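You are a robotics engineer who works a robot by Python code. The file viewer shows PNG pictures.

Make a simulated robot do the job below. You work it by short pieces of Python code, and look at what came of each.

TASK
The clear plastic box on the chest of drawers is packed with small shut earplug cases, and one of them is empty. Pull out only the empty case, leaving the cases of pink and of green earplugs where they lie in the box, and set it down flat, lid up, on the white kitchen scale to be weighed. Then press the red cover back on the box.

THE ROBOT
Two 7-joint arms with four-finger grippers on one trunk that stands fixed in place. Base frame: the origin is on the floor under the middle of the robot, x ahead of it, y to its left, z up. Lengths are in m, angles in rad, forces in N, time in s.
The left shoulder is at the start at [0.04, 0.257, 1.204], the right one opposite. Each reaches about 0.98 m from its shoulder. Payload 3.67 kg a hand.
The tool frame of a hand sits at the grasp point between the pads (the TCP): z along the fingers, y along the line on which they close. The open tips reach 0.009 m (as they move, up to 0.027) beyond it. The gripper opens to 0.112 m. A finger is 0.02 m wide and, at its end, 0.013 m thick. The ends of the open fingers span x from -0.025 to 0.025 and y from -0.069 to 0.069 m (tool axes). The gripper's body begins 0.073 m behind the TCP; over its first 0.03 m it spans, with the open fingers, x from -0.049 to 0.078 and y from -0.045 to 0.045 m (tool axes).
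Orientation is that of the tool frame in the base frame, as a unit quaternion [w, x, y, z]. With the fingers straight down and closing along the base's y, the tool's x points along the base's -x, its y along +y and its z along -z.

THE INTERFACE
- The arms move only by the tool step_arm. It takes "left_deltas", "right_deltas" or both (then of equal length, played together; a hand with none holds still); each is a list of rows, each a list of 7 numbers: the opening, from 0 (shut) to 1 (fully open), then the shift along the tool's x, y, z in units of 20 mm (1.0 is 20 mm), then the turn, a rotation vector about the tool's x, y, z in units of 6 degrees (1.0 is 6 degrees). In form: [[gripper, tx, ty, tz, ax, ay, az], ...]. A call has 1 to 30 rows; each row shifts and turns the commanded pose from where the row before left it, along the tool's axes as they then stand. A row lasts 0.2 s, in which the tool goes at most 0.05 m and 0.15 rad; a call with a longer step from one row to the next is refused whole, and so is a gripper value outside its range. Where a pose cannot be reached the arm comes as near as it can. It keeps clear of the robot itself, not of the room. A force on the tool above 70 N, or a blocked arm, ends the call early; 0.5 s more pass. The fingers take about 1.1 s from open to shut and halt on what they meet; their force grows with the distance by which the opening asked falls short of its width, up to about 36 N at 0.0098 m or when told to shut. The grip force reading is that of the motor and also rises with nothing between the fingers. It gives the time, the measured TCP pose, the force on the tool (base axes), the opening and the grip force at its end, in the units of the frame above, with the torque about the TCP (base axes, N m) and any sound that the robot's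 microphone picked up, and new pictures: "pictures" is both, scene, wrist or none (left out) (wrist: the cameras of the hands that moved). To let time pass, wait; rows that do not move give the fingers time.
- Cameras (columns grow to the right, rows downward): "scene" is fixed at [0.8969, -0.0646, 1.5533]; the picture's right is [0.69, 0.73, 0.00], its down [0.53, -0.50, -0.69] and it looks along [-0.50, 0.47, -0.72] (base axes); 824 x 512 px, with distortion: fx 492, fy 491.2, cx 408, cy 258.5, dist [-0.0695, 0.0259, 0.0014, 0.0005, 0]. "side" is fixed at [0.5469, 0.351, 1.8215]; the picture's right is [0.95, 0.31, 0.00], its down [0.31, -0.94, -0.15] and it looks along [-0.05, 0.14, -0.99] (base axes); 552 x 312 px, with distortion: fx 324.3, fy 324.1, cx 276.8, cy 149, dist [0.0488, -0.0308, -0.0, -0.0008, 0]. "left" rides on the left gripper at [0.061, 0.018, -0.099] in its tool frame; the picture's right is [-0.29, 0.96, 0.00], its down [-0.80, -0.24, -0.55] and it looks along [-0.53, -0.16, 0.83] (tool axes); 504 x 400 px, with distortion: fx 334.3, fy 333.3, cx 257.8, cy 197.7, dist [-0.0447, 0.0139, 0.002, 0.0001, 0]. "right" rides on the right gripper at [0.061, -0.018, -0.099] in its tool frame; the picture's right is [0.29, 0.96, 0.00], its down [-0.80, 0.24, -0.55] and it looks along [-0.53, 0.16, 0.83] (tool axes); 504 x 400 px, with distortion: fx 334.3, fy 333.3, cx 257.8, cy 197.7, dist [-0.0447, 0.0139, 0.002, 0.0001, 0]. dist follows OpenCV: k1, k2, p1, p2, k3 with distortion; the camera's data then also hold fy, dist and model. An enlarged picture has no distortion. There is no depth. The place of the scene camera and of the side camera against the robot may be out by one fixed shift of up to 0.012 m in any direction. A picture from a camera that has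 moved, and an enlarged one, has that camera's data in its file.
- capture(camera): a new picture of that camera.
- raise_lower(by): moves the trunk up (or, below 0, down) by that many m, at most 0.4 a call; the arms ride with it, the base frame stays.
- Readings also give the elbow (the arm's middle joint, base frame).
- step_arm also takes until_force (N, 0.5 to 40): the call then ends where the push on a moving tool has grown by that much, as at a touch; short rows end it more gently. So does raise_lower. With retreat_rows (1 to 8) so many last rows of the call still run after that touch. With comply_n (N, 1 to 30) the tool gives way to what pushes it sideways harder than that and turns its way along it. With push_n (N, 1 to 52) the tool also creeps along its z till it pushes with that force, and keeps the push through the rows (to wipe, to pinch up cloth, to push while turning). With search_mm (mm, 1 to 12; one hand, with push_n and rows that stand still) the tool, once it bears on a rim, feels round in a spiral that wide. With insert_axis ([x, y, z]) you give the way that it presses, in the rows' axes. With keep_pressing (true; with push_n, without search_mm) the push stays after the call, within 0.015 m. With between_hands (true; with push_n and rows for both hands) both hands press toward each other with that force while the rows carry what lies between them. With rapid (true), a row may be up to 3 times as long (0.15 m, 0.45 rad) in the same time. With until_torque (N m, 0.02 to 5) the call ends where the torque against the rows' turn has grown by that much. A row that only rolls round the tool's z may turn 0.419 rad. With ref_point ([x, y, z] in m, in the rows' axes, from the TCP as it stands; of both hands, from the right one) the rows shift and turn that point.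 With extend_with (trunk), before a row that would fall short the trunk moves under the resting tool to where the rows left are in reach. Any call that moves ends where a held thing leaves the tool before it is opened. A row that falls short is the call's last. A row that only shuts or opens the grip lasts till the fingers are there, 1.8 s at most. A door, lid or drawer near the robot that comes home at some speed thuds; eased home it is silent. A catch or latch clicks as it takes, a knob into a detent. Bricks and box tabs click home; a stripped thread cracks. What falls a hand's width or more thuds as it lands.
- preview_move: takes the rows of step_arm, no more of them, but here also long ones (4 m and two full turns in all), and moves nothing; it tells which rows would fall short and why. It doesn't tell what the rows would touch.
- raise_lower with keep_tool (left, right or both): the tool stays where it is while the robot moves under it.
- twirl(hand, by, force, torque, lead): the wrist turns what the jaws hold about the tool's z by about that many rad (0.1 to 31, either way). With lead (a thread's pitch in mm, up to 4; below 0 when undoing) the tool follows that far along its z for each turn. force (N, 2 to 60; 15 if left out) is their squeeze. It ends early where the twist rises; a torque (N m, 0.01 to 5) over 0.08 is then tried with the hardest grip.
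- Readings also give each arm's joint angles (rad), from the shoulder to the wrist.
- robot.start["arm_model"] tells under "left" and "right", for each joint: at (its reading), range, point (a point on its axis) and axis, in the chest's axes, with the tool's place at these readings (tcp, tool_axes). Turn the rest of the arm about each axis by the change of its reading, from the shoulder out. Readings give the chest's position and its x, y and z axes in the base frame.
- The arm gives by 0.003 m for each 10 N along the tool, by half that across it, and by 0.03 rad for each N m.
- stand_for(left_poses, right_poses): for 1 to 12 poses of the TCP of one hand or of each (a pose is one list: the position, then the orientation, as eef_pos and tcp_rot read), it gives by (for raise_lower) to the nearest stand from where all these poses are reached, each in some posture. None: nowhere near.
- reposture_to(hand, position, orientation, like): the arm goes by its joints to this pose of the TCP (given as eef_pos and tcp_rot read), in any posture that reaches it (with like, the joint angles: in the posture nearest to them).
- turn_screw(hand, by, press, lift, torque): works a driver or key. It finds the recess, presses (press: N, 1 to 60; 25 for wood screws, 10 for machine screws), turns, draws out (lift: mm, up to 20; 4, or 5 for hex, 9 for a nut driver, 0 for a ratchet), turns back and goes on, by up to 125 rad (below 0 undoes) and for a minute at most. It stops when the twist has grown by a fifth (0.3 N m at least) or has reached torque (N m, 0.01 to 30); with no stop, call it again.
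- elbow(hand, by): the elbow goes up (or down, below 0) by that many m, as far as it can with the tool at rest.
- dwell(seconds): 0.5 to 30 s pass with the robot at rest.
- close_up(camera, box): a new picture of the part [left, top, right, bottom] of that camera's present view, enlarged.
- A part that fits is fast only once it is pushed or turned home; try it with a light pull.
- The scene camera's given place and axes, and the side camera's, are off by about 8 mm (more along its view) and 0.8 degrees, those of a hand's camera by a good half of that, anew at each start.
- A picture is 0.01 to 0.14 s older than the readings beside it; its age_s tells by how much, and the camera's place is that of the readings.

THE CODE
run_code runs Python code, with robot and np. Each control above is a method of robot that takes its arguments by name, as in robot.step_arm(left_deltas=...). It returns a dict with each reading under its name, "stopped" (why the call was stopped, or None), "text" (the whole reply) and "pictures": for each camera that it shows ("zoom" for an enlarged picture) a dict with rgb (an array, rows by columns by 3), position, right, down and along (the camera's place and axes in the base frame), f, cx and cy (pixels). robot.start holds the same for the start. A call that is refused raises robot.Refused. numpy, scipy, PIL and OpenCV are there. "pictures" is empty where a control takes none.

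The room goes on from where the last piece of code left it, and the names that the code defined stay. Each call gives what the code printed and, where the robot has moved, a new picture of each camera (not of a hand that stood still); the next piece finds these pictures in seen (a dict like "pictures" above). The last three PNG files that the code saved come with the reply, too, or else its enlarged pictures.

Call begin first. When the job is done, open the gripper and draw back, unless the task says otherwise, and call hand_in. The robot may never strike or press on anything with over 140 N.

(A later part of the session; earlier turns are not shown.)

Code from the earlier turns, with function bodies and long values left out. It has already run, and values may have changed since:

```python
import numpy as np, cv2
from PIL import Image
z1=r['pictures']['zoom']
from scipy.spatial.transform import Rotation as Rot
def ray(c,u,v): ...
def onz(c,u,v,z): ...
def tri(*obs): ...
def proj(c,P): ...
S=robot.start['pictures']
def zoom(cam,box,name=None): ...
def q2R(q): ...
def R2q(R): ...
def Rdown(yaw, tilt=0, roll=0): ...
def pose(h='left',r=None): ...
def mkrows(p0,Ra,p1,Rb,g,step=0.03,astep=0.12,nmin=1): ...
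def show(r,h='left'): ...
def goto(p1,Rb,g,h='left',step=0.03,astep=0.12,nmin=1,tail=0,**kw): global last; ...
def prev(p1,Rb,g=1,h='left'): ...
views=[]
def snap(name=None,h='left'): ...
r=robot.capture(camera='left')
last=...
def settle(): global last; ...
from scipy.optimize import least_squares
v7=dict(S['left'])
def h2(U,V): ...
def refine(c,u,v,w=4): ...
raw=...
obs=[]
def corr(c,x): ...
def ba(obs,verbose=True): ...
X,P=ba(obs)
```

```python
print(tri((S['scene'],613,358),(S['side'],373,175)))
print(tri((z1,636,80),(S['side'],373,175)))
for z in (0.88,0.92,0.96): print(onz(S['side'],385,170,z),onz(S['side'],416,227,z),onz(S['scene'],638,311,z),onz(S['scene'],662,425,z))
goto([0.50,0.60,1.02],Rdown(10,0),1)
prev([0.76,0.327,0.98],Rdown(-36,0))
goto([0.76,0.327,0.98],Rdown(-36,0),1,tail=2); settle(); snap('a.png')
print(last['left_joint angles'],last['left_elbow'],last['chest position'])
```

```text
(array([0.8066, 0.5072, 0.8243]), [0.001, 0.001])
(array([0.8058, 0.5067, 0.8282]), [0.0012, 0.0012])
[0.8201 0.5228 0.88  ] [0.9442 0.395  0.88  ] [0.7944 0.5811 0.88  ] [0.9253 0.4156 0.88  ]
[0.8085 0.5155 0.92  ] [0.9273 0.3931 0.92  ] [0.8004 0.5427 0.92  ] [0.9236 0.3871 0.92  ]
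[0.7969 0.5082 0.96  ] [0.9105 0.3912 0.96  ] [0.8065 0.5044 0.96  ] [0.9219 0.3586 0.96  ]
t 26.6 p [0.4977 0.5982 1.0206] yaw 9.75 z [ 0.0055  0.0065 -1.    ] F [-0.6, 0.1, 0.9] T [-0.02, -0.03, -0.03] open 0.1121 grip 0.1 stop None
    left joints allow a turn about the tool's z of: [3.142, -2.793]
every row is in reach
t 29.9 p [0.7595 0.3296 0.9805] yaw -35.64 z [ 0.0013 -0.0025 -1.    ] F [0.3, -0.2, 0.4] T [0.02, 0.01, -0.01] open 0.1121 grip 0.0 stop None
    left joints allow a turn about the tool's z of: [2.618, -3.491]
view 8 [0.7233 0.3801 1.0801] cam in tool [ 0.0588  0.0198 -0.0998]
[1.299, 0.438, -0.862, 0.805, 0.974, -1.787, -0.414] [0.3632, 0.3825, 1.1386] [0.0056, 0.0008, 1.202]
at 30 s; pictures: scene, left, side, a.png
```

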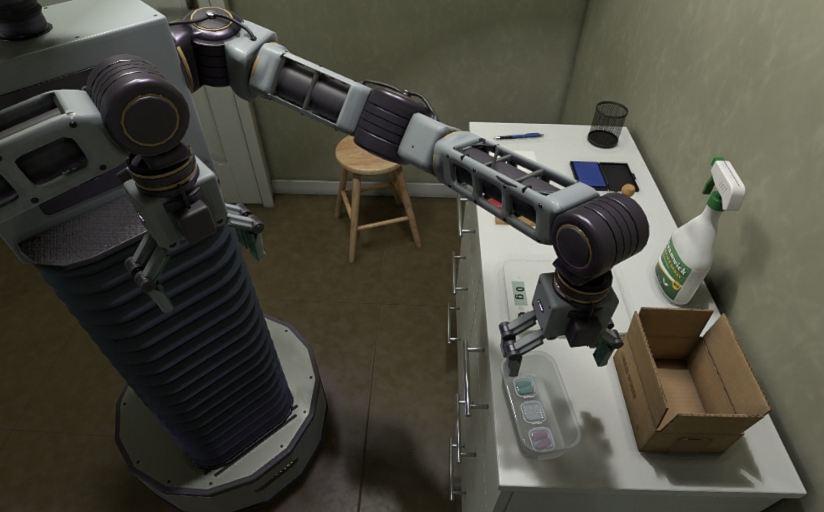

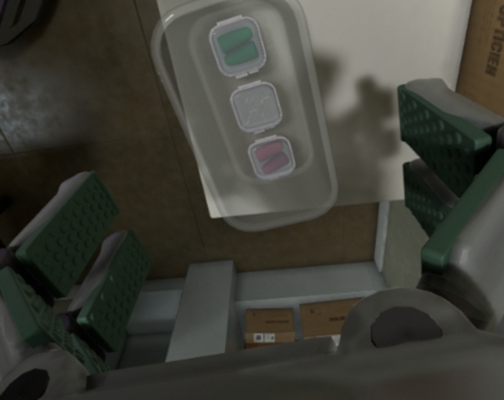

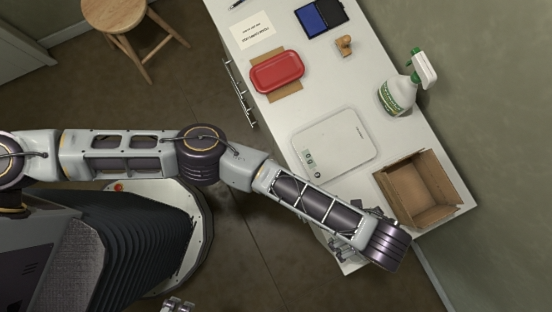

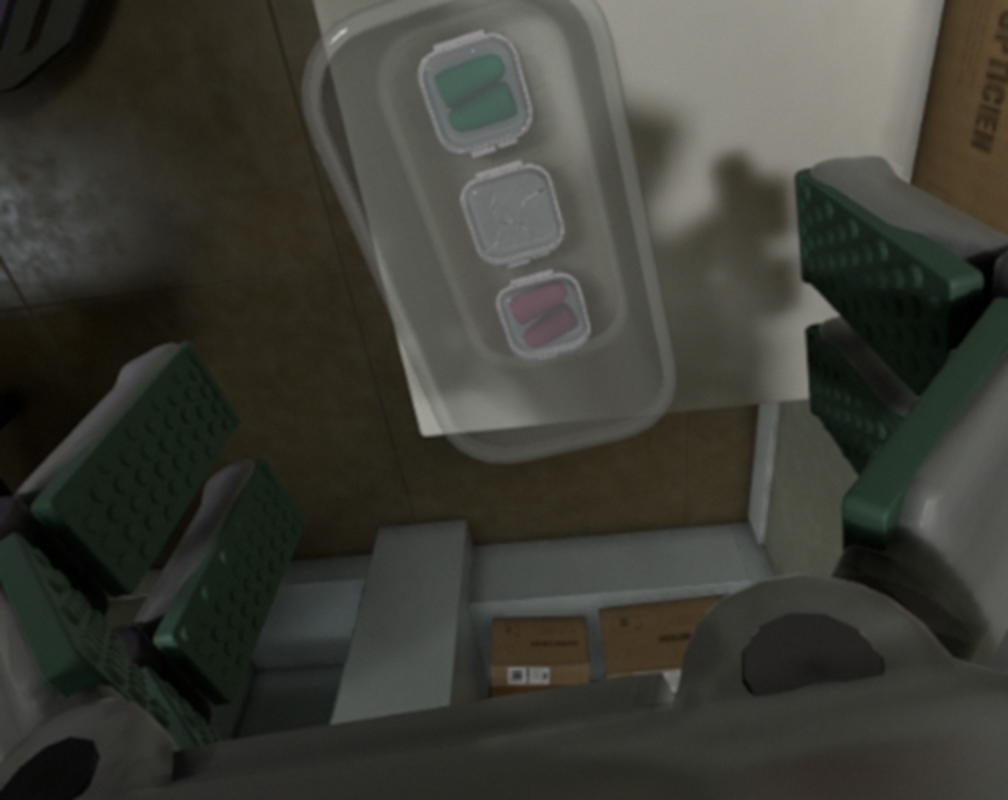

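```python
def zsnap(box,name=None):
    z=dict(zoom('left',box,name)); z['tcp'],z['R']=pose(); views.append(z); print('view',len(views)-1,z['f'],z['rgb'].shape); return z
def boxaround(Pt,half):
    c=corr(robot.capture(camera='left')['pictures']['left'],X); u,v=proj(c,Pt)[0]
    return [int(max(0,u-half*1.26)),int(max(0,v-half)),int(min(504,u+half*1.26)),int(min(400,v+half))]
Cc=np.array([0.768,0.318,0.84])
goto([0.735,0.345,0.96],Rdown(-36,0),1,tail=2); settle(); snap('a.png'); zsnap(boxaround(Cc,45),'d.png')
goto([0.742,0.288,0.96],Rdown(40,0),1,tail=2); settle(); snap('b.png'); zsnap(boxaround(Cc,45),'e.png')
prev([0.765,0.355,0.98],Rdown(-100,0))
goto([0.765,0.355,0.98],Rdown(-100,0),1,tail=2); settle(); snap('c.png'); zsnap(boxaround(Cc,45),'f.png')
for n in 'abc': Image.open(n+'.png').save(n+'.png')
```

```text
t 31.5 p [0.7353 0.3409 0.958 ] yaw -36.11 z [-0.0076  0.0025 -1.    ] F [0.0, -0.1, -0.1] T [-0.02, 0.03, 0.01] open 0.1121 grip 0.1 stop None
    left joints allow a turn about the tool's z of: [2.618, -3.491]
view 9 [0.6988 0.3932 1.0592] cam in tool [ 0.06    0.0199 -0.1008]
view 10 1453.5 (396, 504, 3)
t 35.1 p [0.7428 0.2903 0.9607] yaw 39.88 z [ 0.005   0.0039 -1.    ] F [-0.6, 0.6, 0.5] T [0.01, 0.0, 0.0] open 0.1121 grip 0.0 stop None
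    left joints allow a turn about the tool's z of: [4.014, -2.094]
view 11 [0.6845 0.2638 1.0615] cam in tool [ 0.061   0.017  -0.1012]
view 12 1452.1 (396, 504, 3)
every row is in reach
t 41.0 p [0.7651 0.3554 0.9794] yaw -99.82 z [-0.0002 -0.0028 -1.    ] F [0.2, 0.6, -0.9] T [-0.02, 0.03, 0.0] open 0.1121 grip 0.0 stop None
    left joints allow a turn about the tool's z of: [1.396, -4.712]
view 13 [0.7942 0.4126 1.0799] cam in tool [ 0.0614  0.0188 -0.1007]
view 14 1448.1 (396, 504, 3)
at 41 s; pictures: scene, left, side, a.png, b.png, c.png
```

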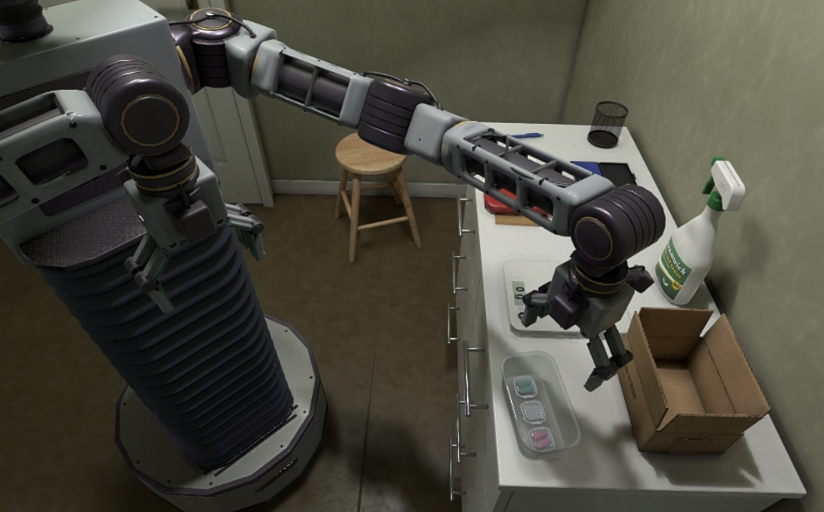

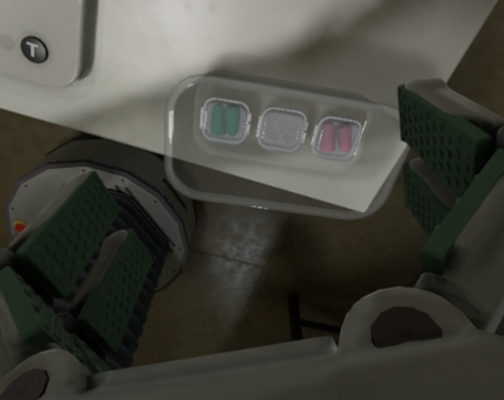

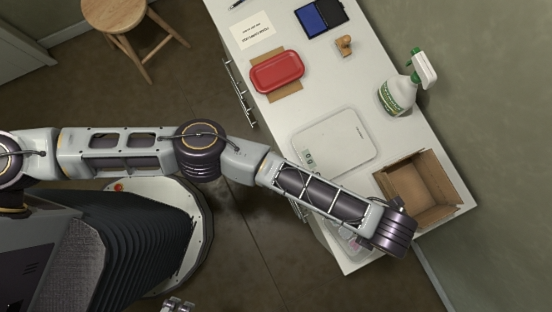

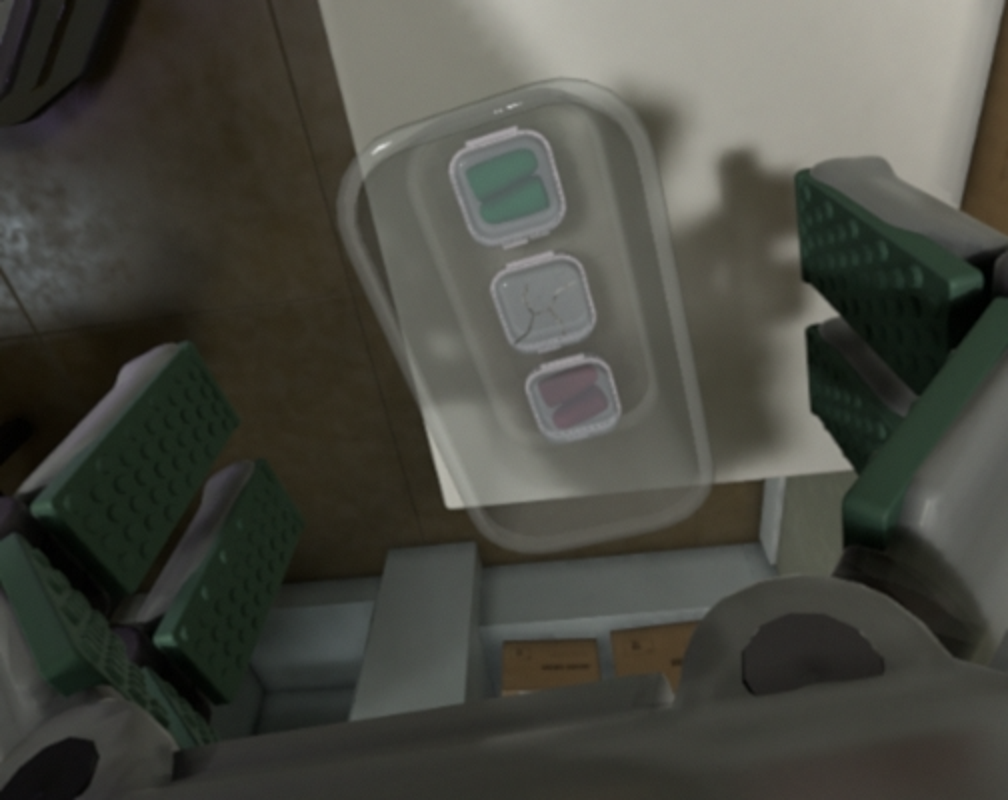

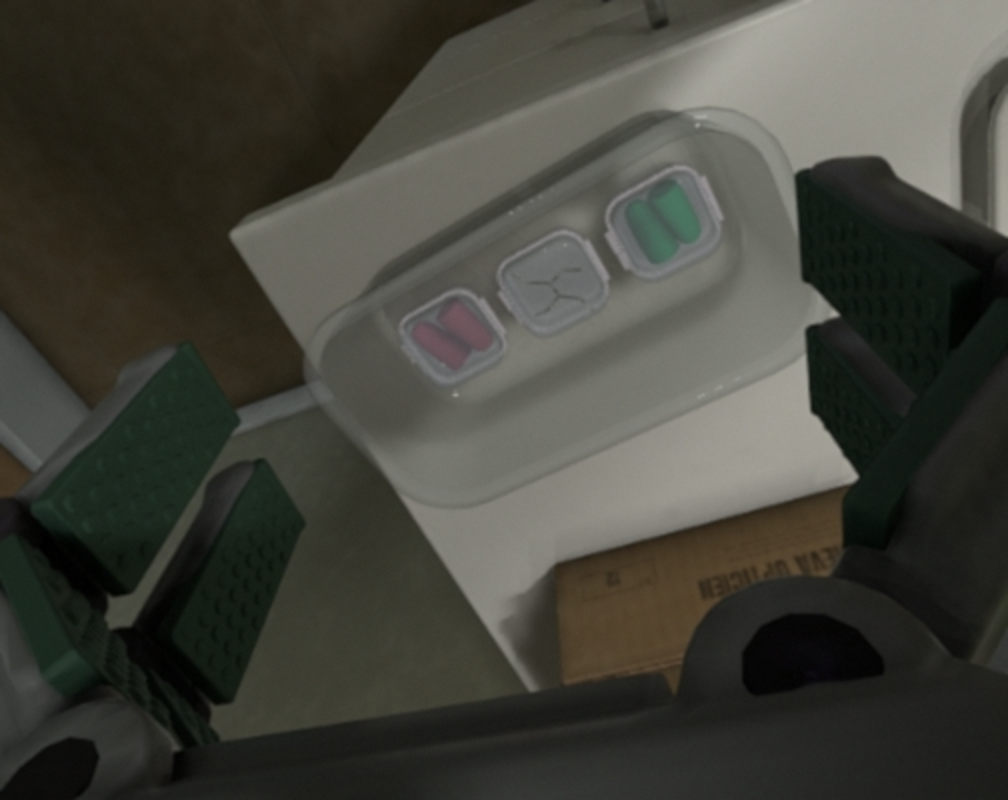

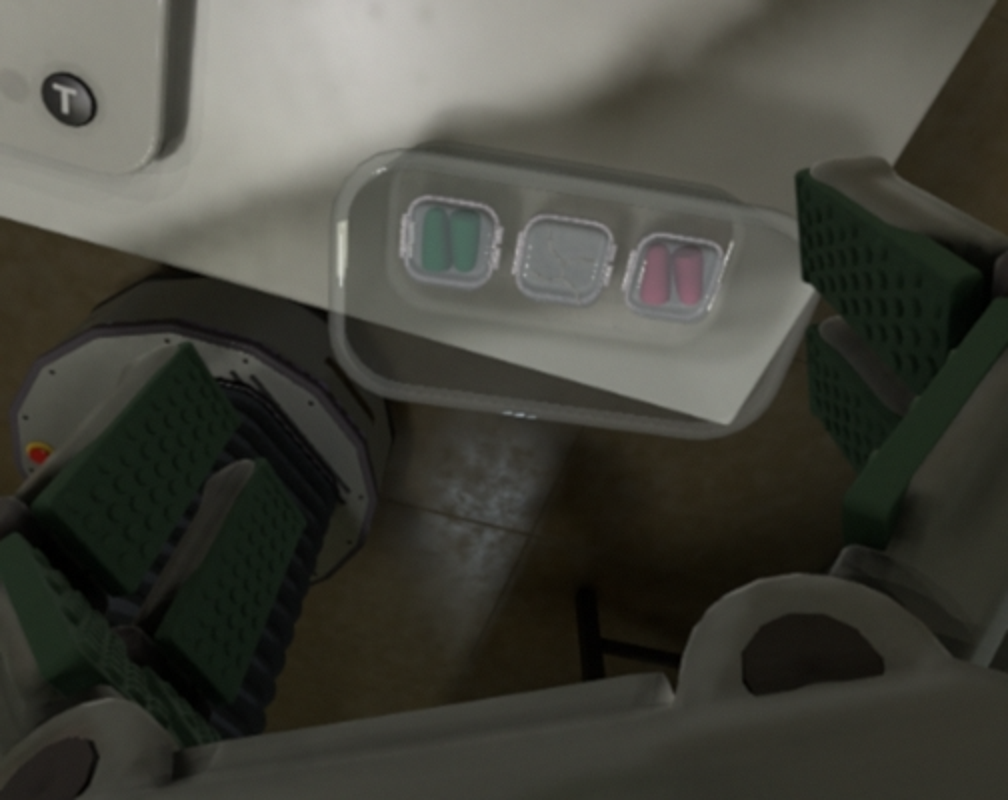

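```python
raw2={8:dict(K=(422,436),E=(507,220)),9:dict(K=(448,510),E=(538,310)),11:dict(K=(229,235),E=(556,290)),13:dict(K=(731,423),E=(561,262),T=(69,99))}
obs2=obs+[(i,k,*h2(*uv)) for i,d in raw2.items() for k,uv in d.items()]
X,P=ba(obs2)
def sdf_rr(xy,cx,cy,th,a,b,r):
    c,s=np.cos(th),np.sin(th);d=xy-[cx,cy]
    q=np.abs(np.stack([d[:,0]*c+d[:,1]*s,-d[:,0]*s+d[:,1]*c],1))-[a-r,b-r]
    return np.linalg.norm(np.maximum(q,0),axis=1)+np.minimum(q.max(1),0)-r
def rr(cx,cy,th,a,b,r,z,n=12,m=10):
    pts=[]
    for k,(sx,sy) in enumerate([(1,1),(-1,1),(-1,-1),(1,-1)]):
        t=np.linspace(0,np.pi/2,n)+k*np.pi/2
        pts.append(np.stack([sx*(a-r)+r*np.cos(t),sy*(b-r)+r*np.sin(t)],1))
    o=[]
    for k in range(4):
        o.append(pts[k]); o.append(np.linspace(pts[k][-1],pts[(k+1)%4][0],m+2)[1:-1])
    p=np.concatenate(o);c,s=np.cos(th),np.sin(th)
    return np.stack([cx+p[:,0]*c-p[:,1]*s,cy+p[:,0]*s+p[:,1]*c,np.full(len(p),z)],1)
rimp={8:[(303,92),(345,220),(380,300),(495,463),(560,454),(640,436),(676,385),(655,255),(630,125),(610,35)],
9:[(337,210),(355,160),(440,115),(570,78),(630,105),(655,160),(680,300),(713,465),(690,518),(610,538),(530,553),(480,530),(400,370),(360,290)],
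11:[(303,370),(325,320),(705,106),(760,130),(790,170),(780,368),(640,425),(460,507),(405,490),(340,430)],
13:[(329,280),(340,195),(405,148),(690,439),(750,420),(520,420),(385,398),(335,350),(790,360)]}
def resr(x):
    e=[]
    for i,l in rimp.items():
        c=corr(views[i],X); xy=np.array([onz(c,*h2(*p),x[6])[:2] for p in l]); e.append(sdf_rr(xy,*x[:6]))
    return np.concatenate(e)
s=least_squares(resr,[0.768,0.318,np.radians(-36),0.08,0.045,0.02,0.88],loss='soft_l1',f_scale=0.0007)
rim=s.x; print('\nrim',rim,np.degrees(rim[2]),np.sqrt(np.mean(s.fun**2)))
def rect(c,ctr,th,z,W=0.2,H=0.12,res=0.0004):
    xs=np.arange(-W/2,W/2,res)+res/2;ys=-(np.arange(-H/2,H/2,res)+res/2);xx,yy=np.meshgrid(xs,ys)
    cs,sn=np.cos(th),np.sin(th)
    Pw=np.stack([ctr[0]+xx*cs-yy*sn,ctr[1]+xx*sn+yy*cs,np.full(xx.shape,z)],-1)
    uv=proj(c,Pw.reshape(-1,3)).reshape(*xx.shape,2).astype(np.float32)
    return cv2.remap(np.ascontiguousarray(c['rgb']),uv[...,0],uv[...,1],cv2.INTER_CUBIC)
def enh(im):
    lo,hi=np.percentile(im[im.sum(2)>0],[1,99.7]); return np.clip((im.astype(float)-lo)/(hi-lo)*255,0,255).astype(np.uint8)
def drawrr(im,a,b,r,res,col=(255,0,0),off=(0,0,0)):
    H,W=im.shape[:2]
    for p in rr(off[0],off[1],off[2],a,b,r,0,6,6): cv2.circle(im,(int(round(W/2-.5+p[0]/res)),int(round(H/2-.5-p[1]/res))),1,col,-1)
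    return im
ims=[drawrr(enh(rect(corr(views[i],X),rim,rim[2],rim[6])),*rim[3:6],0.0004) for i in (8,9,11,13)]
Image.fromarray(np.vstack([np.hstack(ims[:2]),np.hstack(ims[2:])])).save('a.png')
ims=[enh(rect(corr(views[i],X),rim,rim[2],P['E'][2],0.08,0.06,0.0002)) for i in (10,12,14)]
for im in ims:
    for k in range(0,400,50): cv2.line(im,(k,0),(k,8),(255,255,0),1)
    for k in range(0,300,50): cv2.line(im,(0,k),(8,k),(255,255,0),1)
    cv2.drawMarker(im,(200,150),(255,0,0),cv2.MARKER_CROSS,12)
Image.fromarray(np.hstack(ims)).save('b.png')
```

```text
rms 1.8467409913244897 0.620900669125122 x [ 0.0016 -0.0018 -0.0064 -0.      0.0002 -0.0025]
sd [0.0008 0.001  0.001  0.0036 0.0026 0.0022 0.0003 0.0004 0.0009]
A [0.4338 0.621  0.8226]
B [0.5203 0.7013 0.8237]
C [0.3259 0.7377 0.8218]
D [0.4133 0.8166 0.8238]
E [0.7686 0.3173 0.8414]
I [0.4895 0.862  0.8232]
K [0.8061 0.1973 0.8207]
T [0.6413 0.4502 0.84  ]
(0, 'A') [0.8 0.8] (0, 'B') [0.5 0.7] (0, 'D') [-0.5  0.9] (1, 'A') [0.3 0.1] (1, 'B') [ 0.4 -0.7] (1, 'D') [ 0.3 -0.8] (1, 'I') [-0.  -0.1] (2, 'D') [ 0.5 -0. ] (2, 'C') [ 0.5 -0.1] (2, 'I') [0.2 0. ] (3, 'A') [-0.5 -0.7] (3, 'B') [-0.4 -0.3] (3, 'T') [ 0.6 -0.5] (4, 'C') [-0.2 -0.8] (4, 'A') [-0.6 -0.3] (4, 'B') [-0.3 -0.1] (5, 'A') [-0.1  0. ] (5, 'B') [-0.3  0.4] (5, 'D') [-0.2  0.1] (5, 'I') [-0.3  0. ] (6, 'A') [-1.3  0.2] (6, 'B') [-1.3  0.2] (6, 'C') [-0.8  0.6] (7, 'A') [-0.8  0.2] (7, 'T') [-0.   0.2] (8, 'K') [-0.1 -0.5] (8, 'E') [ 0.4 -1.6] (9, 'K') [-0.   0.1] (9, 'E') [1.6 0.2] (11, 'K') [0.1 0. ] (11, 'E') [ 0.3 -1.1] (13, 'K') [0.4 0.2] (13, 'E') [1.3 2.1] (13, 'T') [-0.1  0.4] 
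rim [ 0.77    0.3169 -0.6203  0.0815  0.0455  0.0272  0.8806] -35.541300715480254 0.0010664346944442304
at 41 s; pictures: a.png, b.png
```

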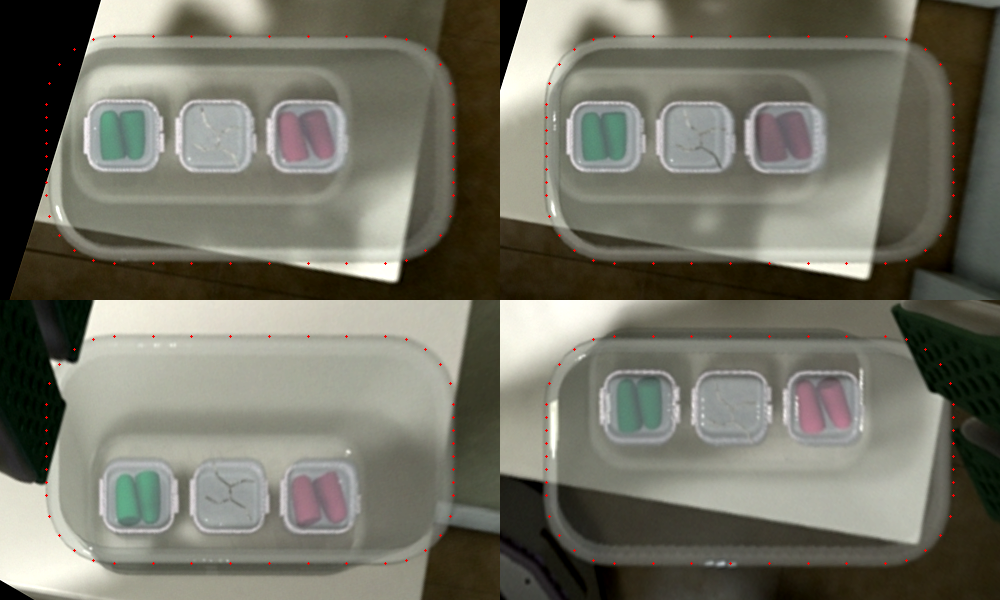

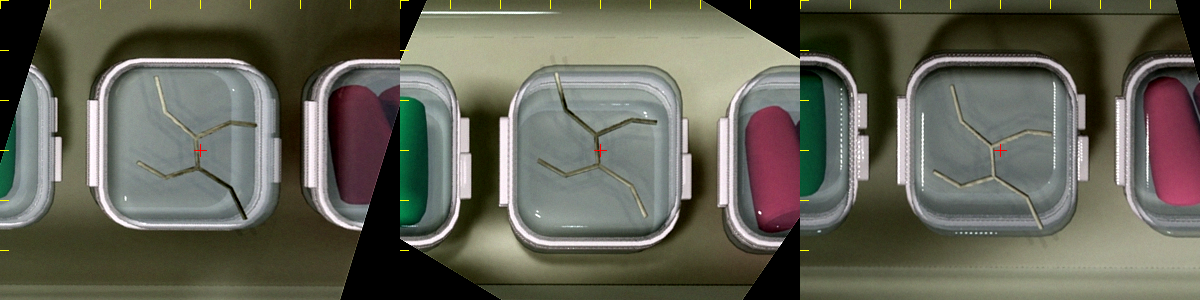

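```python
goto([0.765,0.32,0.98],Rdown(-71,0),0.385,tail=4); settle(); show(last); c=snap('a.png')
u,v=proj(S['scene'],pose()[0]+[0,0,0.03])[0]
zs=zoom('scene',[int(u-70),int(v-55),int(u+70),int(v+55)])
im=zs['rgb'].copy(); p,R=pose()
for zz in (0.03,0.02,0.01,0,-0.02,-0.04,-0.06):
    for yy in (-0.04,-0.0345,-0.0215,0,0.0215,0.0345,0.04):
        q=proj(zs,p+R@[-0.025,yy,zz])[0]; cv2.circle(im,(int(q[0]),int(q[1])),2,(255,0,0) if zz else (255,255,0),-1)
Image.fromarray(im).save('b.png')
```

```text
t 43.3 p [0.765  0.3192 0.9791] yaw -71.36 z [-0.0005  0.0028 -1.    ] F [-0.1, 0.7, 1.1] T [-0.02, -0.01, 0.01] open 0.0433 grip 0.2 stop None
    left joints allow a turn about the tool's z of: [1.92, -4.189]
t 43.8 p [0.7648 0.3194 0.9791] yaw -71.36 z [-0.0005  0.0028 -1.    ] F [-0.9, -0.2, -0.3] T [0.0, 0.0, 0.03] open 0.0433 grip 0.1 stop None
view 15 [0.7651 0.3852 1.0792] cam in tool [ 0.0625  0.0214 -0.0999]
at 44 s; pictures: scene, left, side, a.png, b.png
```

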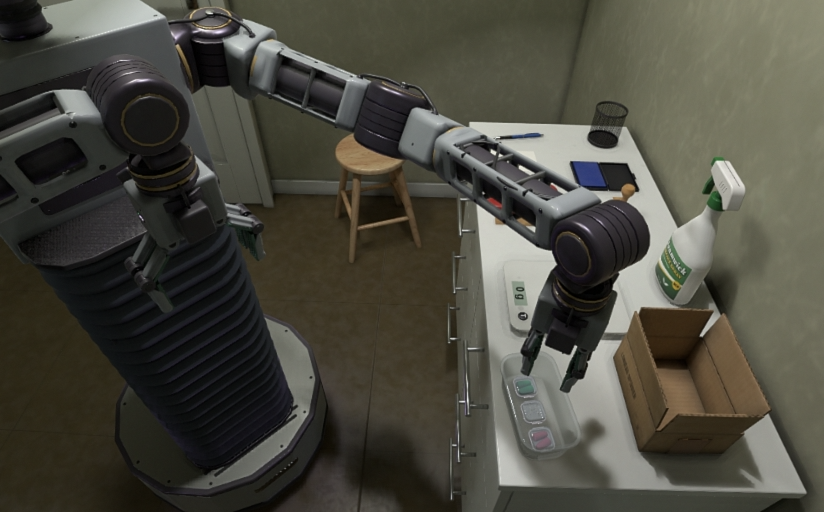

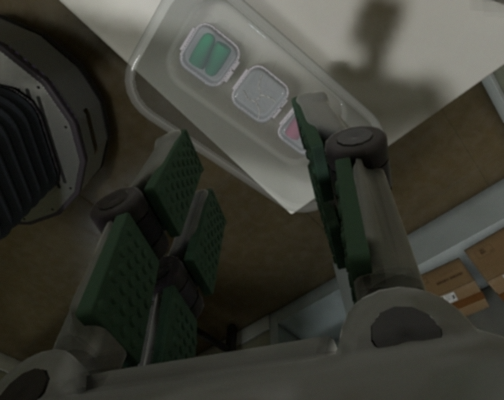

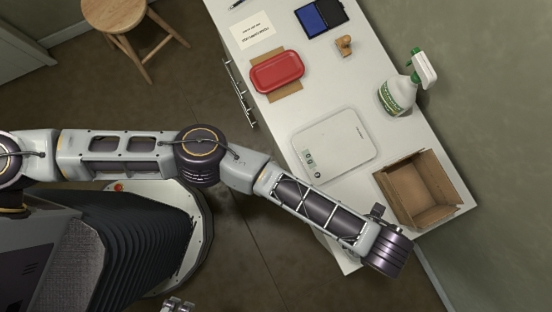

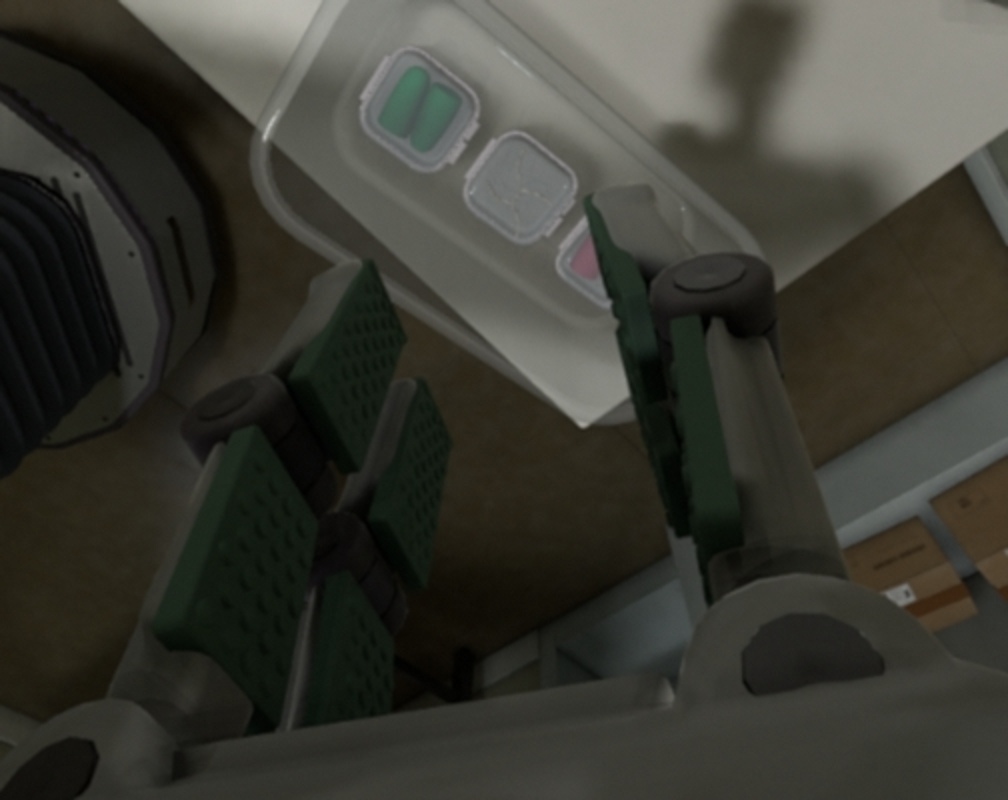

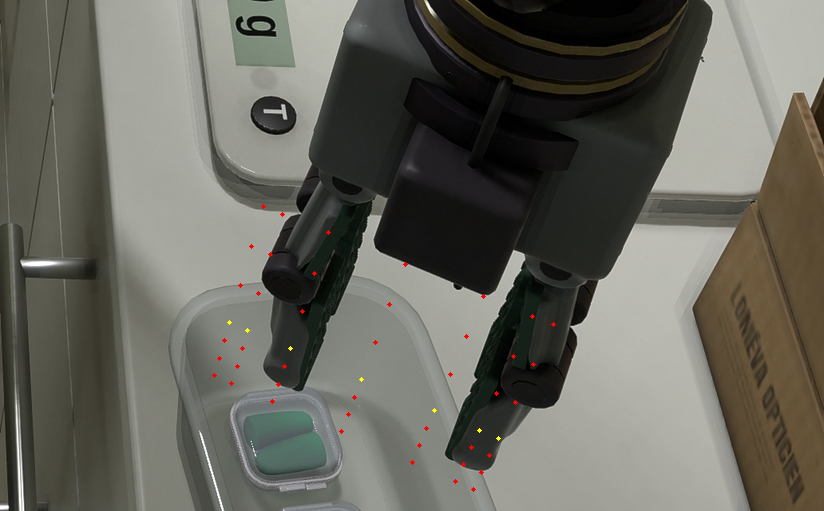

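```python
# mean camera mount in the tool frame (given), over all views
pos=np.mean([c['R'].T@(c['position']-c['tcp']) for c in views if 'dist' in c],0)
ax=np.mean([c['R'].T@np.stack([c['right'],c['down'],c['along']],1) for c in views if 'dist' in c],0)
print(pos,ax.T)
camT=dict(S['left']); camT['position']=pos; camT['right'],camT['down'],camT['along']=ax.T
cT=corr(camT,X); print(cT['position'])
def onax(c,u,v,k,val):
    o,d=ray(c,u,v); return o+d*(val-o[k])/d[k]
for n,p in dict(Rtip=(585,198),Rout=(650,186),Rkn=(776,290),Rkc=(710,272),Ltip=(372,260),Lout=(312,282),Lkn=(183,432),Lkc=(225,402),Lpadtop=(288,380),Rpiv=(812,655),Lpiv=(45,775)).items():
    print(n,onax(cT,*h2(*p),0,0.025))
for n,p in dict(L1=(372,260),L2=(407,336),L3=(424,378),L4=(452,441)).items(): print(n,onax(cT,*h2(*p),1,-0.02165))
print('open')
for n,p in dict(L1=(190,342),L2=(240,420),L3=(264,459),L4=(305,522)).items(): print(n,onax(cT,*h2(*p),1,-0.056))
for n,p in dict(R1=(797,175),R2=(802,280),R3=(807,330),R4=(811,410)).items(): print(n,onax(cT,*h2(*p),1,0.056))
for n,p in dict(L1=(190,342),R1=(797,175)).items(): print(n,onax(cT,*h2(*p),0,0.025))
```

```text
[ 0.0609  0.0185 -0.0999] [[-0.288   0.9576  0.0007]
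 [-0.7973 -0.2393 -0.5541]
 [-0.5305 -0.1601  0.8324]]
[ 0.0653  0.0215 -0.1043]
Rtip [0.025  0.0227 0.0207]
Rout [0.025  0.0345 0.0171]
Rkn [ 0.025   0.0413 -0.0321]
Rkc [ 0.025   0.0357 -0.023 ]
Ltip [ 0.025  -0.0207  0.0206]
Lout [ 0.025  -0.0331  0.0181]
Lkn [ 0.025  -0.04   -0.0292]
Lkc [ 0.025  -0.0355 -0.0234]
Lpadtop [ 0.025  -0.0256 -0.0219]
Rpiv [ 0.025   0.0288 -0.0788]
Lpiv [ 0.025  -0.0292 -0.0783]
L1 [ 0.024  -0.0216  0.0236]
L2 [ 0.0051 -0.0216  0.0245]
L3 [-0.0056 -0.0216  0.0236]
L4 [-0.0244 -0.0216  0.0236]
open
L1 [ 0.0243 -0.056   0.0066]
L2 [ 0.0051 -0.056   0.0066]
L3 [-0.0053 -0.056   0.0062]
L4 [-0.0247 -0.056   0.0063]
R1 [0.0249 0.056  0.0032]
R2 [0.0053 0.056  0.0045]
R3 [-0.0047  0.056   0.0036]
R4 [-0.0239  0.056   0.0043]
L1 [ 0.025  -0.0548  0.0048]
R1 [0.025  0.0559 0.0028]
at 44 s; pictures: none, as the robot has not moved
```

```python
G=0.040/0.112
yawB=np.degrees(rim[2])
goto([0.7698,0.317,0.935],Rdown(yawB,0),G,tail=3,step=0.015); settle(); show(last); c=snap('a.png')
def toolcam(c):
    # camera with the tool pose derived from the camera's own pose (same noise on both)
    M=np.stack([c['right'],c['down'],c['along']],1).astype(float)
    R=M@np.linalg.inv(ax); U_,_,Vt=np.linalg.svd(R);R=U_@Vt
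    return np.array(c['position'])-R@pos,R
print(toolcam(c))
def gridim(c,ctr,th,z,W,H,res,mm=5):
    im=enh(rect(corr(c,X),ctr,th,z,W,H,res)); h,w=im.shape[:2]; st=mm*0.001/res
    for k in range(-40,41):
        x=int(round(w/2-.5+k*st));y=int(round(h/2-.5+k*st))
        cv2.line(im,(x,0),(x,14 if k%2==0 else 7),(255,255,0),1);cv2.line(im,(0,y),(14 if k%2==0 else 7,y),(255,255,0),1)
    cv2.drawMarker(im,(w//2,h//2),(255,0,0),cv2.MARKER_CROSS,14); return im
def tgt(c,z):
    p,R=toolcam(c); return p+R[:,2]*(z-p[2])/R[2,2]+R[:,1]*0.0007, np.arctan2(-R[1,0],-R[0,0])
zc=zsnap(boxaround(np.array([0.7698,0.317,0.836]),60))
q,th=tgt(c,0.8357); print(q,np.degrees(th))
im1=drawrr(gridim(zc,q,th,0.8357,0.1,0.06,0.0002),0.01765,0.01765,0.009,0.0002)
q,th=tgt(c,0.8806)
im2=drawrr(gridim(c,q,th,0.8806,0.2,0.12,0.0004),*rim[3:6],0.0004)
Image.fromarray(np.hstack([im1,im2])).save('b.png')
```

```text
t 45.7 p [0.7694 0.3175 0.9359] yaw -35.28 z [-0.0012 -0.0038 -1.    ] F [0.6, -0.1, 1.0] T [-0.01, 0.0, 0.0] open 0.0401 grip 0.1 stop None
    left joints allow a turn about the tool's z of: [2.618, -3.491]
t 46.2 p [0.7694 0.3176 0.9358] yaw -35.28 z [-0.0012 -0.0038 -1.    ] F [-1.5, -0.7, -0.4] T [-0.02, -0.03, 0.02] open 0.0401 grip 0.0 stop None
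view 16 [0.7317 0.3694 1.0364] cam in tool [ 0.0606  0.0201 -0.1008]
(array([0.7707, 0.3187, 0.9366]), array([[-0.816 ,  0.578 , -0.0007],
       [ 0.578 ,  0.816 , -0.0038],
       [-0.0016, -0.0035, -1.    ]]))
view 17 1080.1 (396, 504, 3)
[0.771  0.3189 0.8357] -35.309445356961
at 46 s; pictures: scene, left, side, a.png, b.png
```

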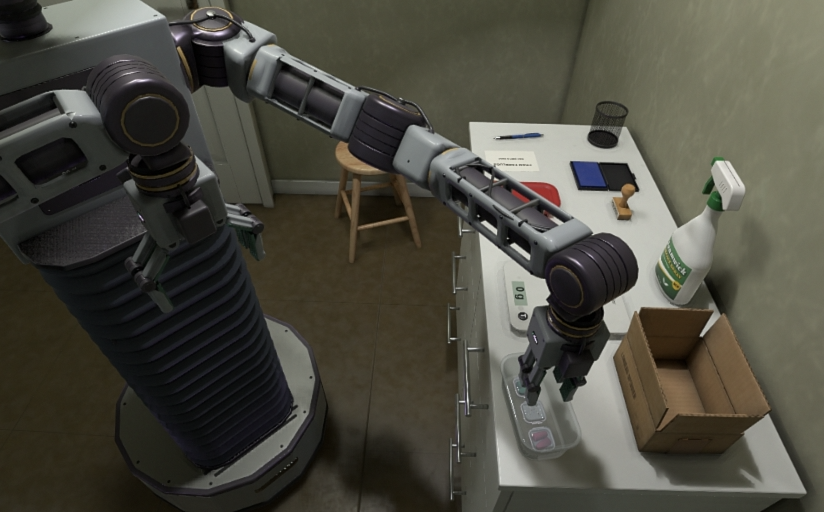

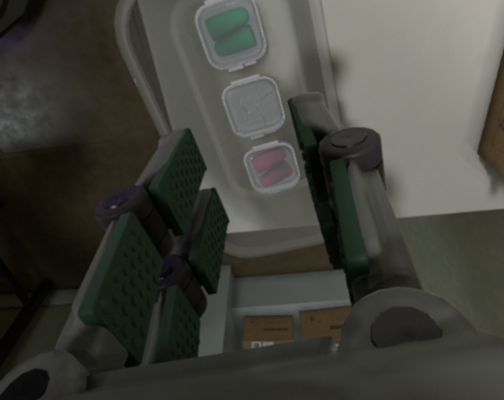

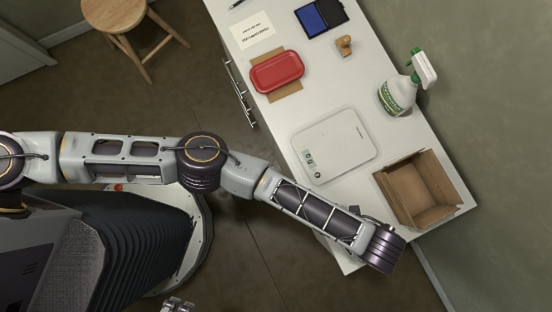

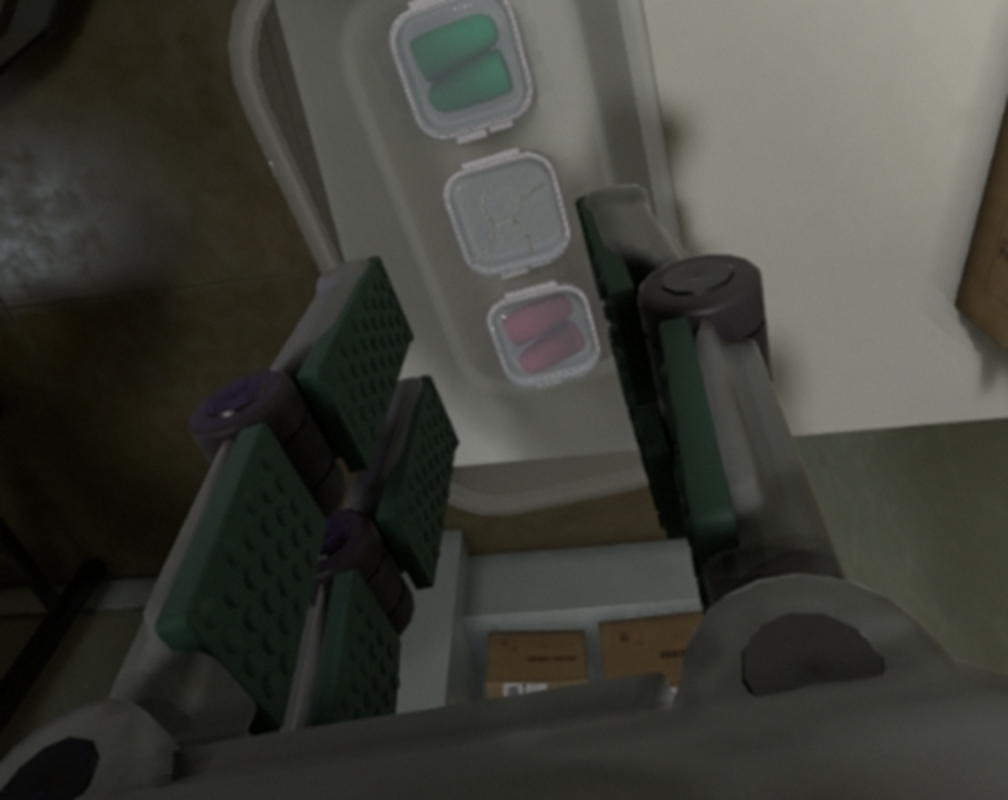

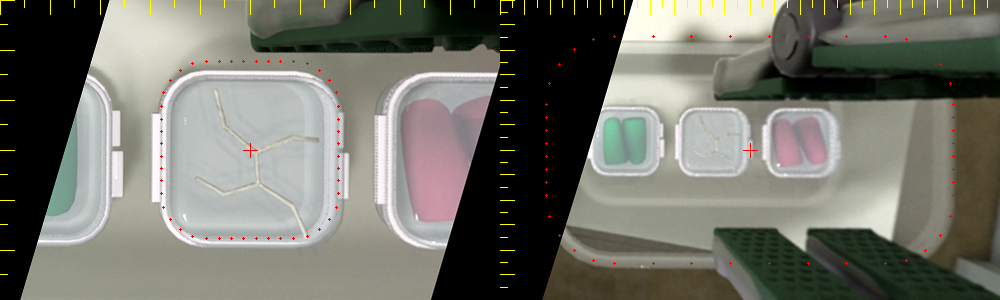

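```python
def rel(dx,dy,dz,g,n=1,rot=(0,0,0),tail=2,h='left',**kw):
    global last
    rows=[[float(g),dx/n/0.02,dy/n/0.02,dz/n/0.02]+[float(a)/6/n for a in rot]]*n+[[float(g),0,0,0,0,0,0]]*tail
    last=robot.step_arm(**{h+'_deltas':rows},**kw); show(last,h); return last
def checkcase():
    c=snap('a.png'); print(toolcam(c)[0])
    zc=zsnap(boxaround(np.array([0.7698,0.317,0.836]),80))
    q,th=tgt(c,0.8357); print(q,np.degrees(th))
    im1=drawrr(gridim(zc,q,th,0.8357,0.1,0.06,0.0002),0.01765,0.01765,0.009,0.0002)
    q,th=tgt(c,0.8806)
    im2=drawrr(gridim(c,q,th,0.8806,0.2,0.12,0.0004),*rim[3:6],0.0004)
    Image.fromarray(np.hstack([im1,im2])).save('b.png')
rel(0,-0.0018,0,G,1,tail=0)
rel(0,0,0.05,G,6,until_force=3); settle(); show(last); checkcase()
```

```text
t 46.8 p [0.7679 0.3161 0.937 ] yaw -35.28 z [-0.0012 -0.0038 -1.    ] F [-0.5, 0.2, -0.5] T [-0.02, 0.0, 0.0] open 0.0401 grip 0.0 stop None
    left joints allow a turn about the tool's z of: [2.618, -3.491]
t 49.3 p [0.7701 0.3153 0.8856] yaw -35.38 z [-0.0012 -0.0038 -1.    ] F [1.0, 0.3, -0.5] T [0.0, 0.01, -0.02] open 0.0401 grip 0.2 stop None
    left joints allow a turn about the tool's z of: [2.443, -3.491]
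t 49.9 p [0.7701 0.3153 0.8856] yaw -35.28 z [-0.0006 -0.0019 -1.    ] F [0.3, -0.2, 0.3] T [-0.03, -0.01, 0.04] open 0.0401 grip 0.1 stop None
view 18 [0.7332 0.3664 0.9867] cam in tool [ 0.0596  0.0202 -0.1012]
[0.7719 0.3157 0.8869]
view 19 812.7 (396, 504, 3)
[0.7722 0.316  0.8357] -35.355581463518135
at 50 s; pictures: scene, left, side, a.png, b.png
```

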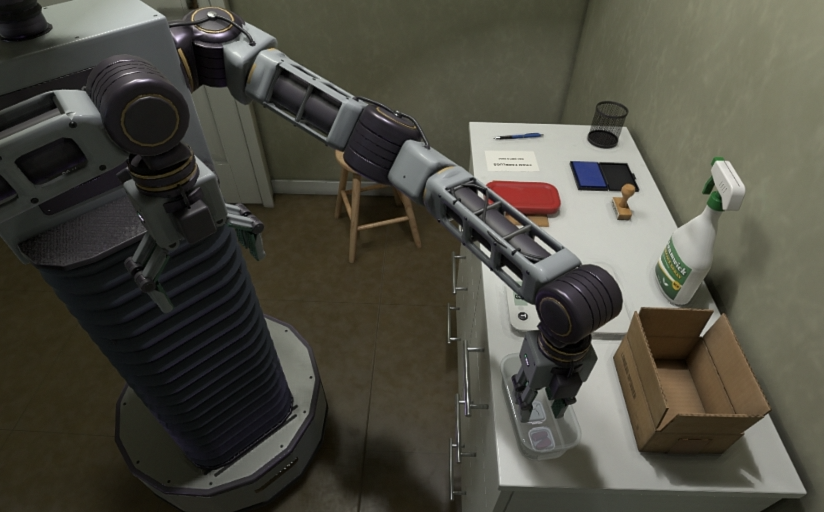

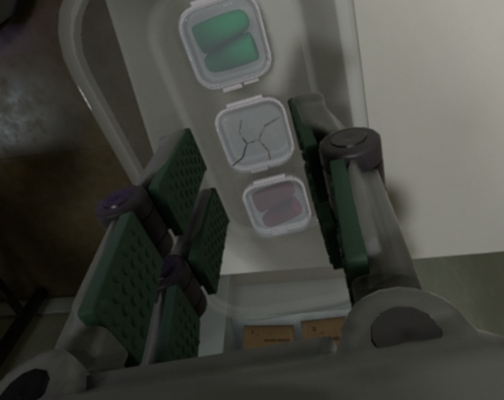

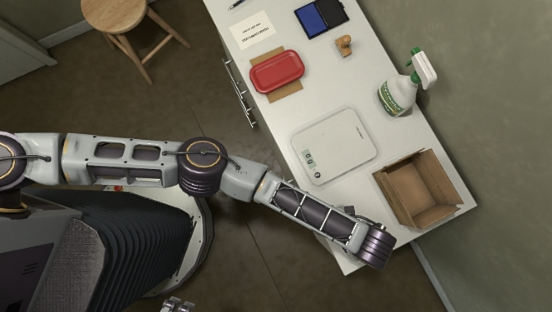

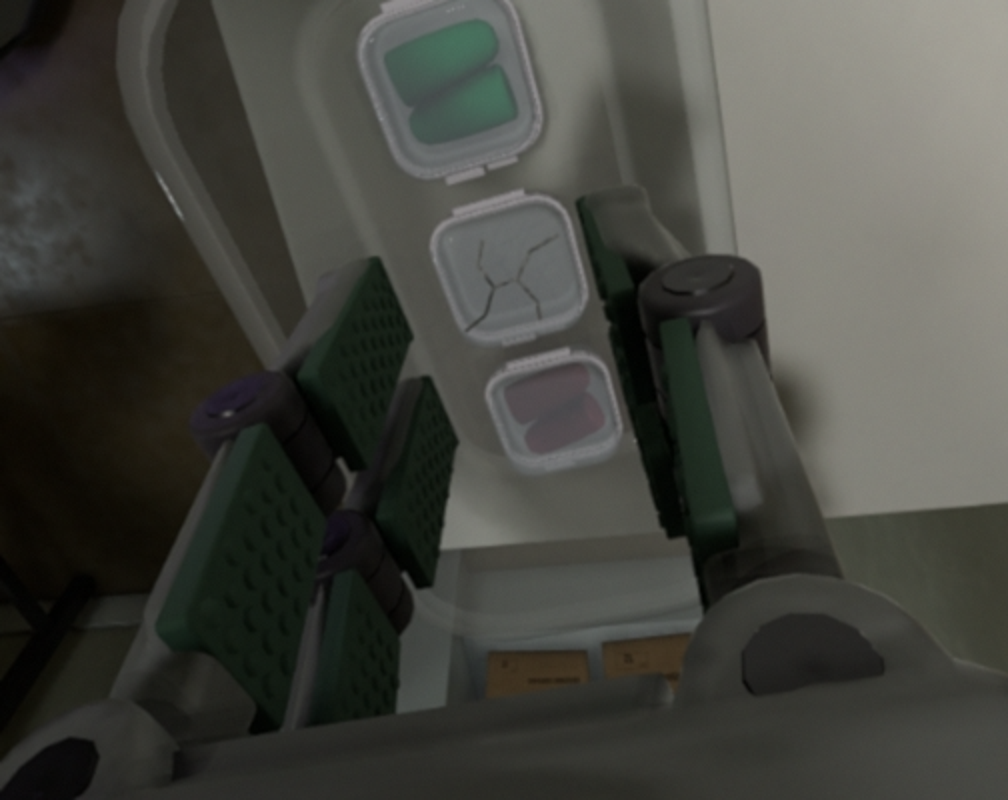

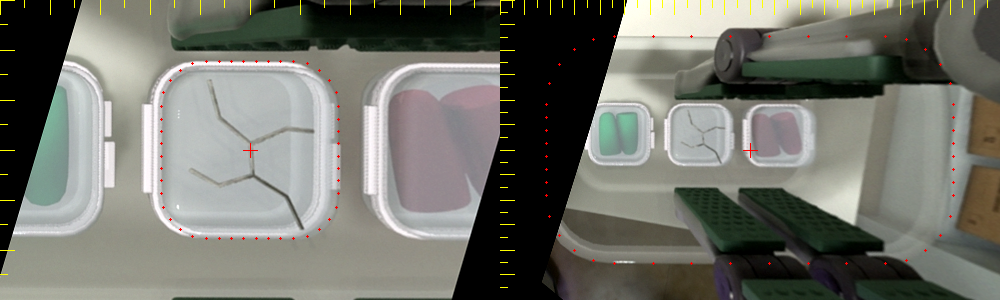

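```python
rel(0.0015,0,0.004,G,1,tail=0)
rel(0,0,0.027,G,9,until_force=2.5); settle(); show(last); checkcase()
zs=zoom('scene',[480,335,620,475],'c.png')
```

```text
t 50.5 p [0.768  0.3171 0.8819] yaw -35.28 z [-0.0006 -0.0019 -1.    ] F [-0.6, -0.6, -0.7] T [-0.01, -0.01, 0.03] open 0.0401 grip 0.0 stop None
    left joints allow a turn about the tool's z of: [2.443, -3.491]
t 52.2 p [0.7688 0.3159 0.8702] yaw -35.28 z [-0.0006 -0.0019 -1.    ] F [0.4, 0.8, -0.6] T [0.0, 0.02, 0.0] open 0.0401 grip 0.1 stop stopped in row 6 (left hand): the force on the tool changed by as much as was asked; the commanded pose now lies on the row's line, as far along as the tool got
    left joints allow a turn about the tool's z of: [2.443, -3.491]
    stopped in row 6 (left hand): the force on the tool changed by as much as was asked; the commanded pose now lies on the row's line, as far along as the tool got
t 52.7 p [0.7688 0.316  0.8702] yaw -35.28 z [-0.0006 -0.0019 -1.    ] F [0.4, 0.5, -1.3] T [0.0, 0.03, 0.02] open 0.0401 grip 0.1 stop None
view 20 [0.7302 0.3675 0.9704] cam in tool [ 0.0612  0.0196 -0.1003]
[0.7692 0.3168 0.8706]
view 21 815.7 (396, 504, 3)
[0.7696 0.3173 0.8357] -35.31889161381884
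at 53 s; pictures: scene, left, side, a.png, b.png, c.png
```

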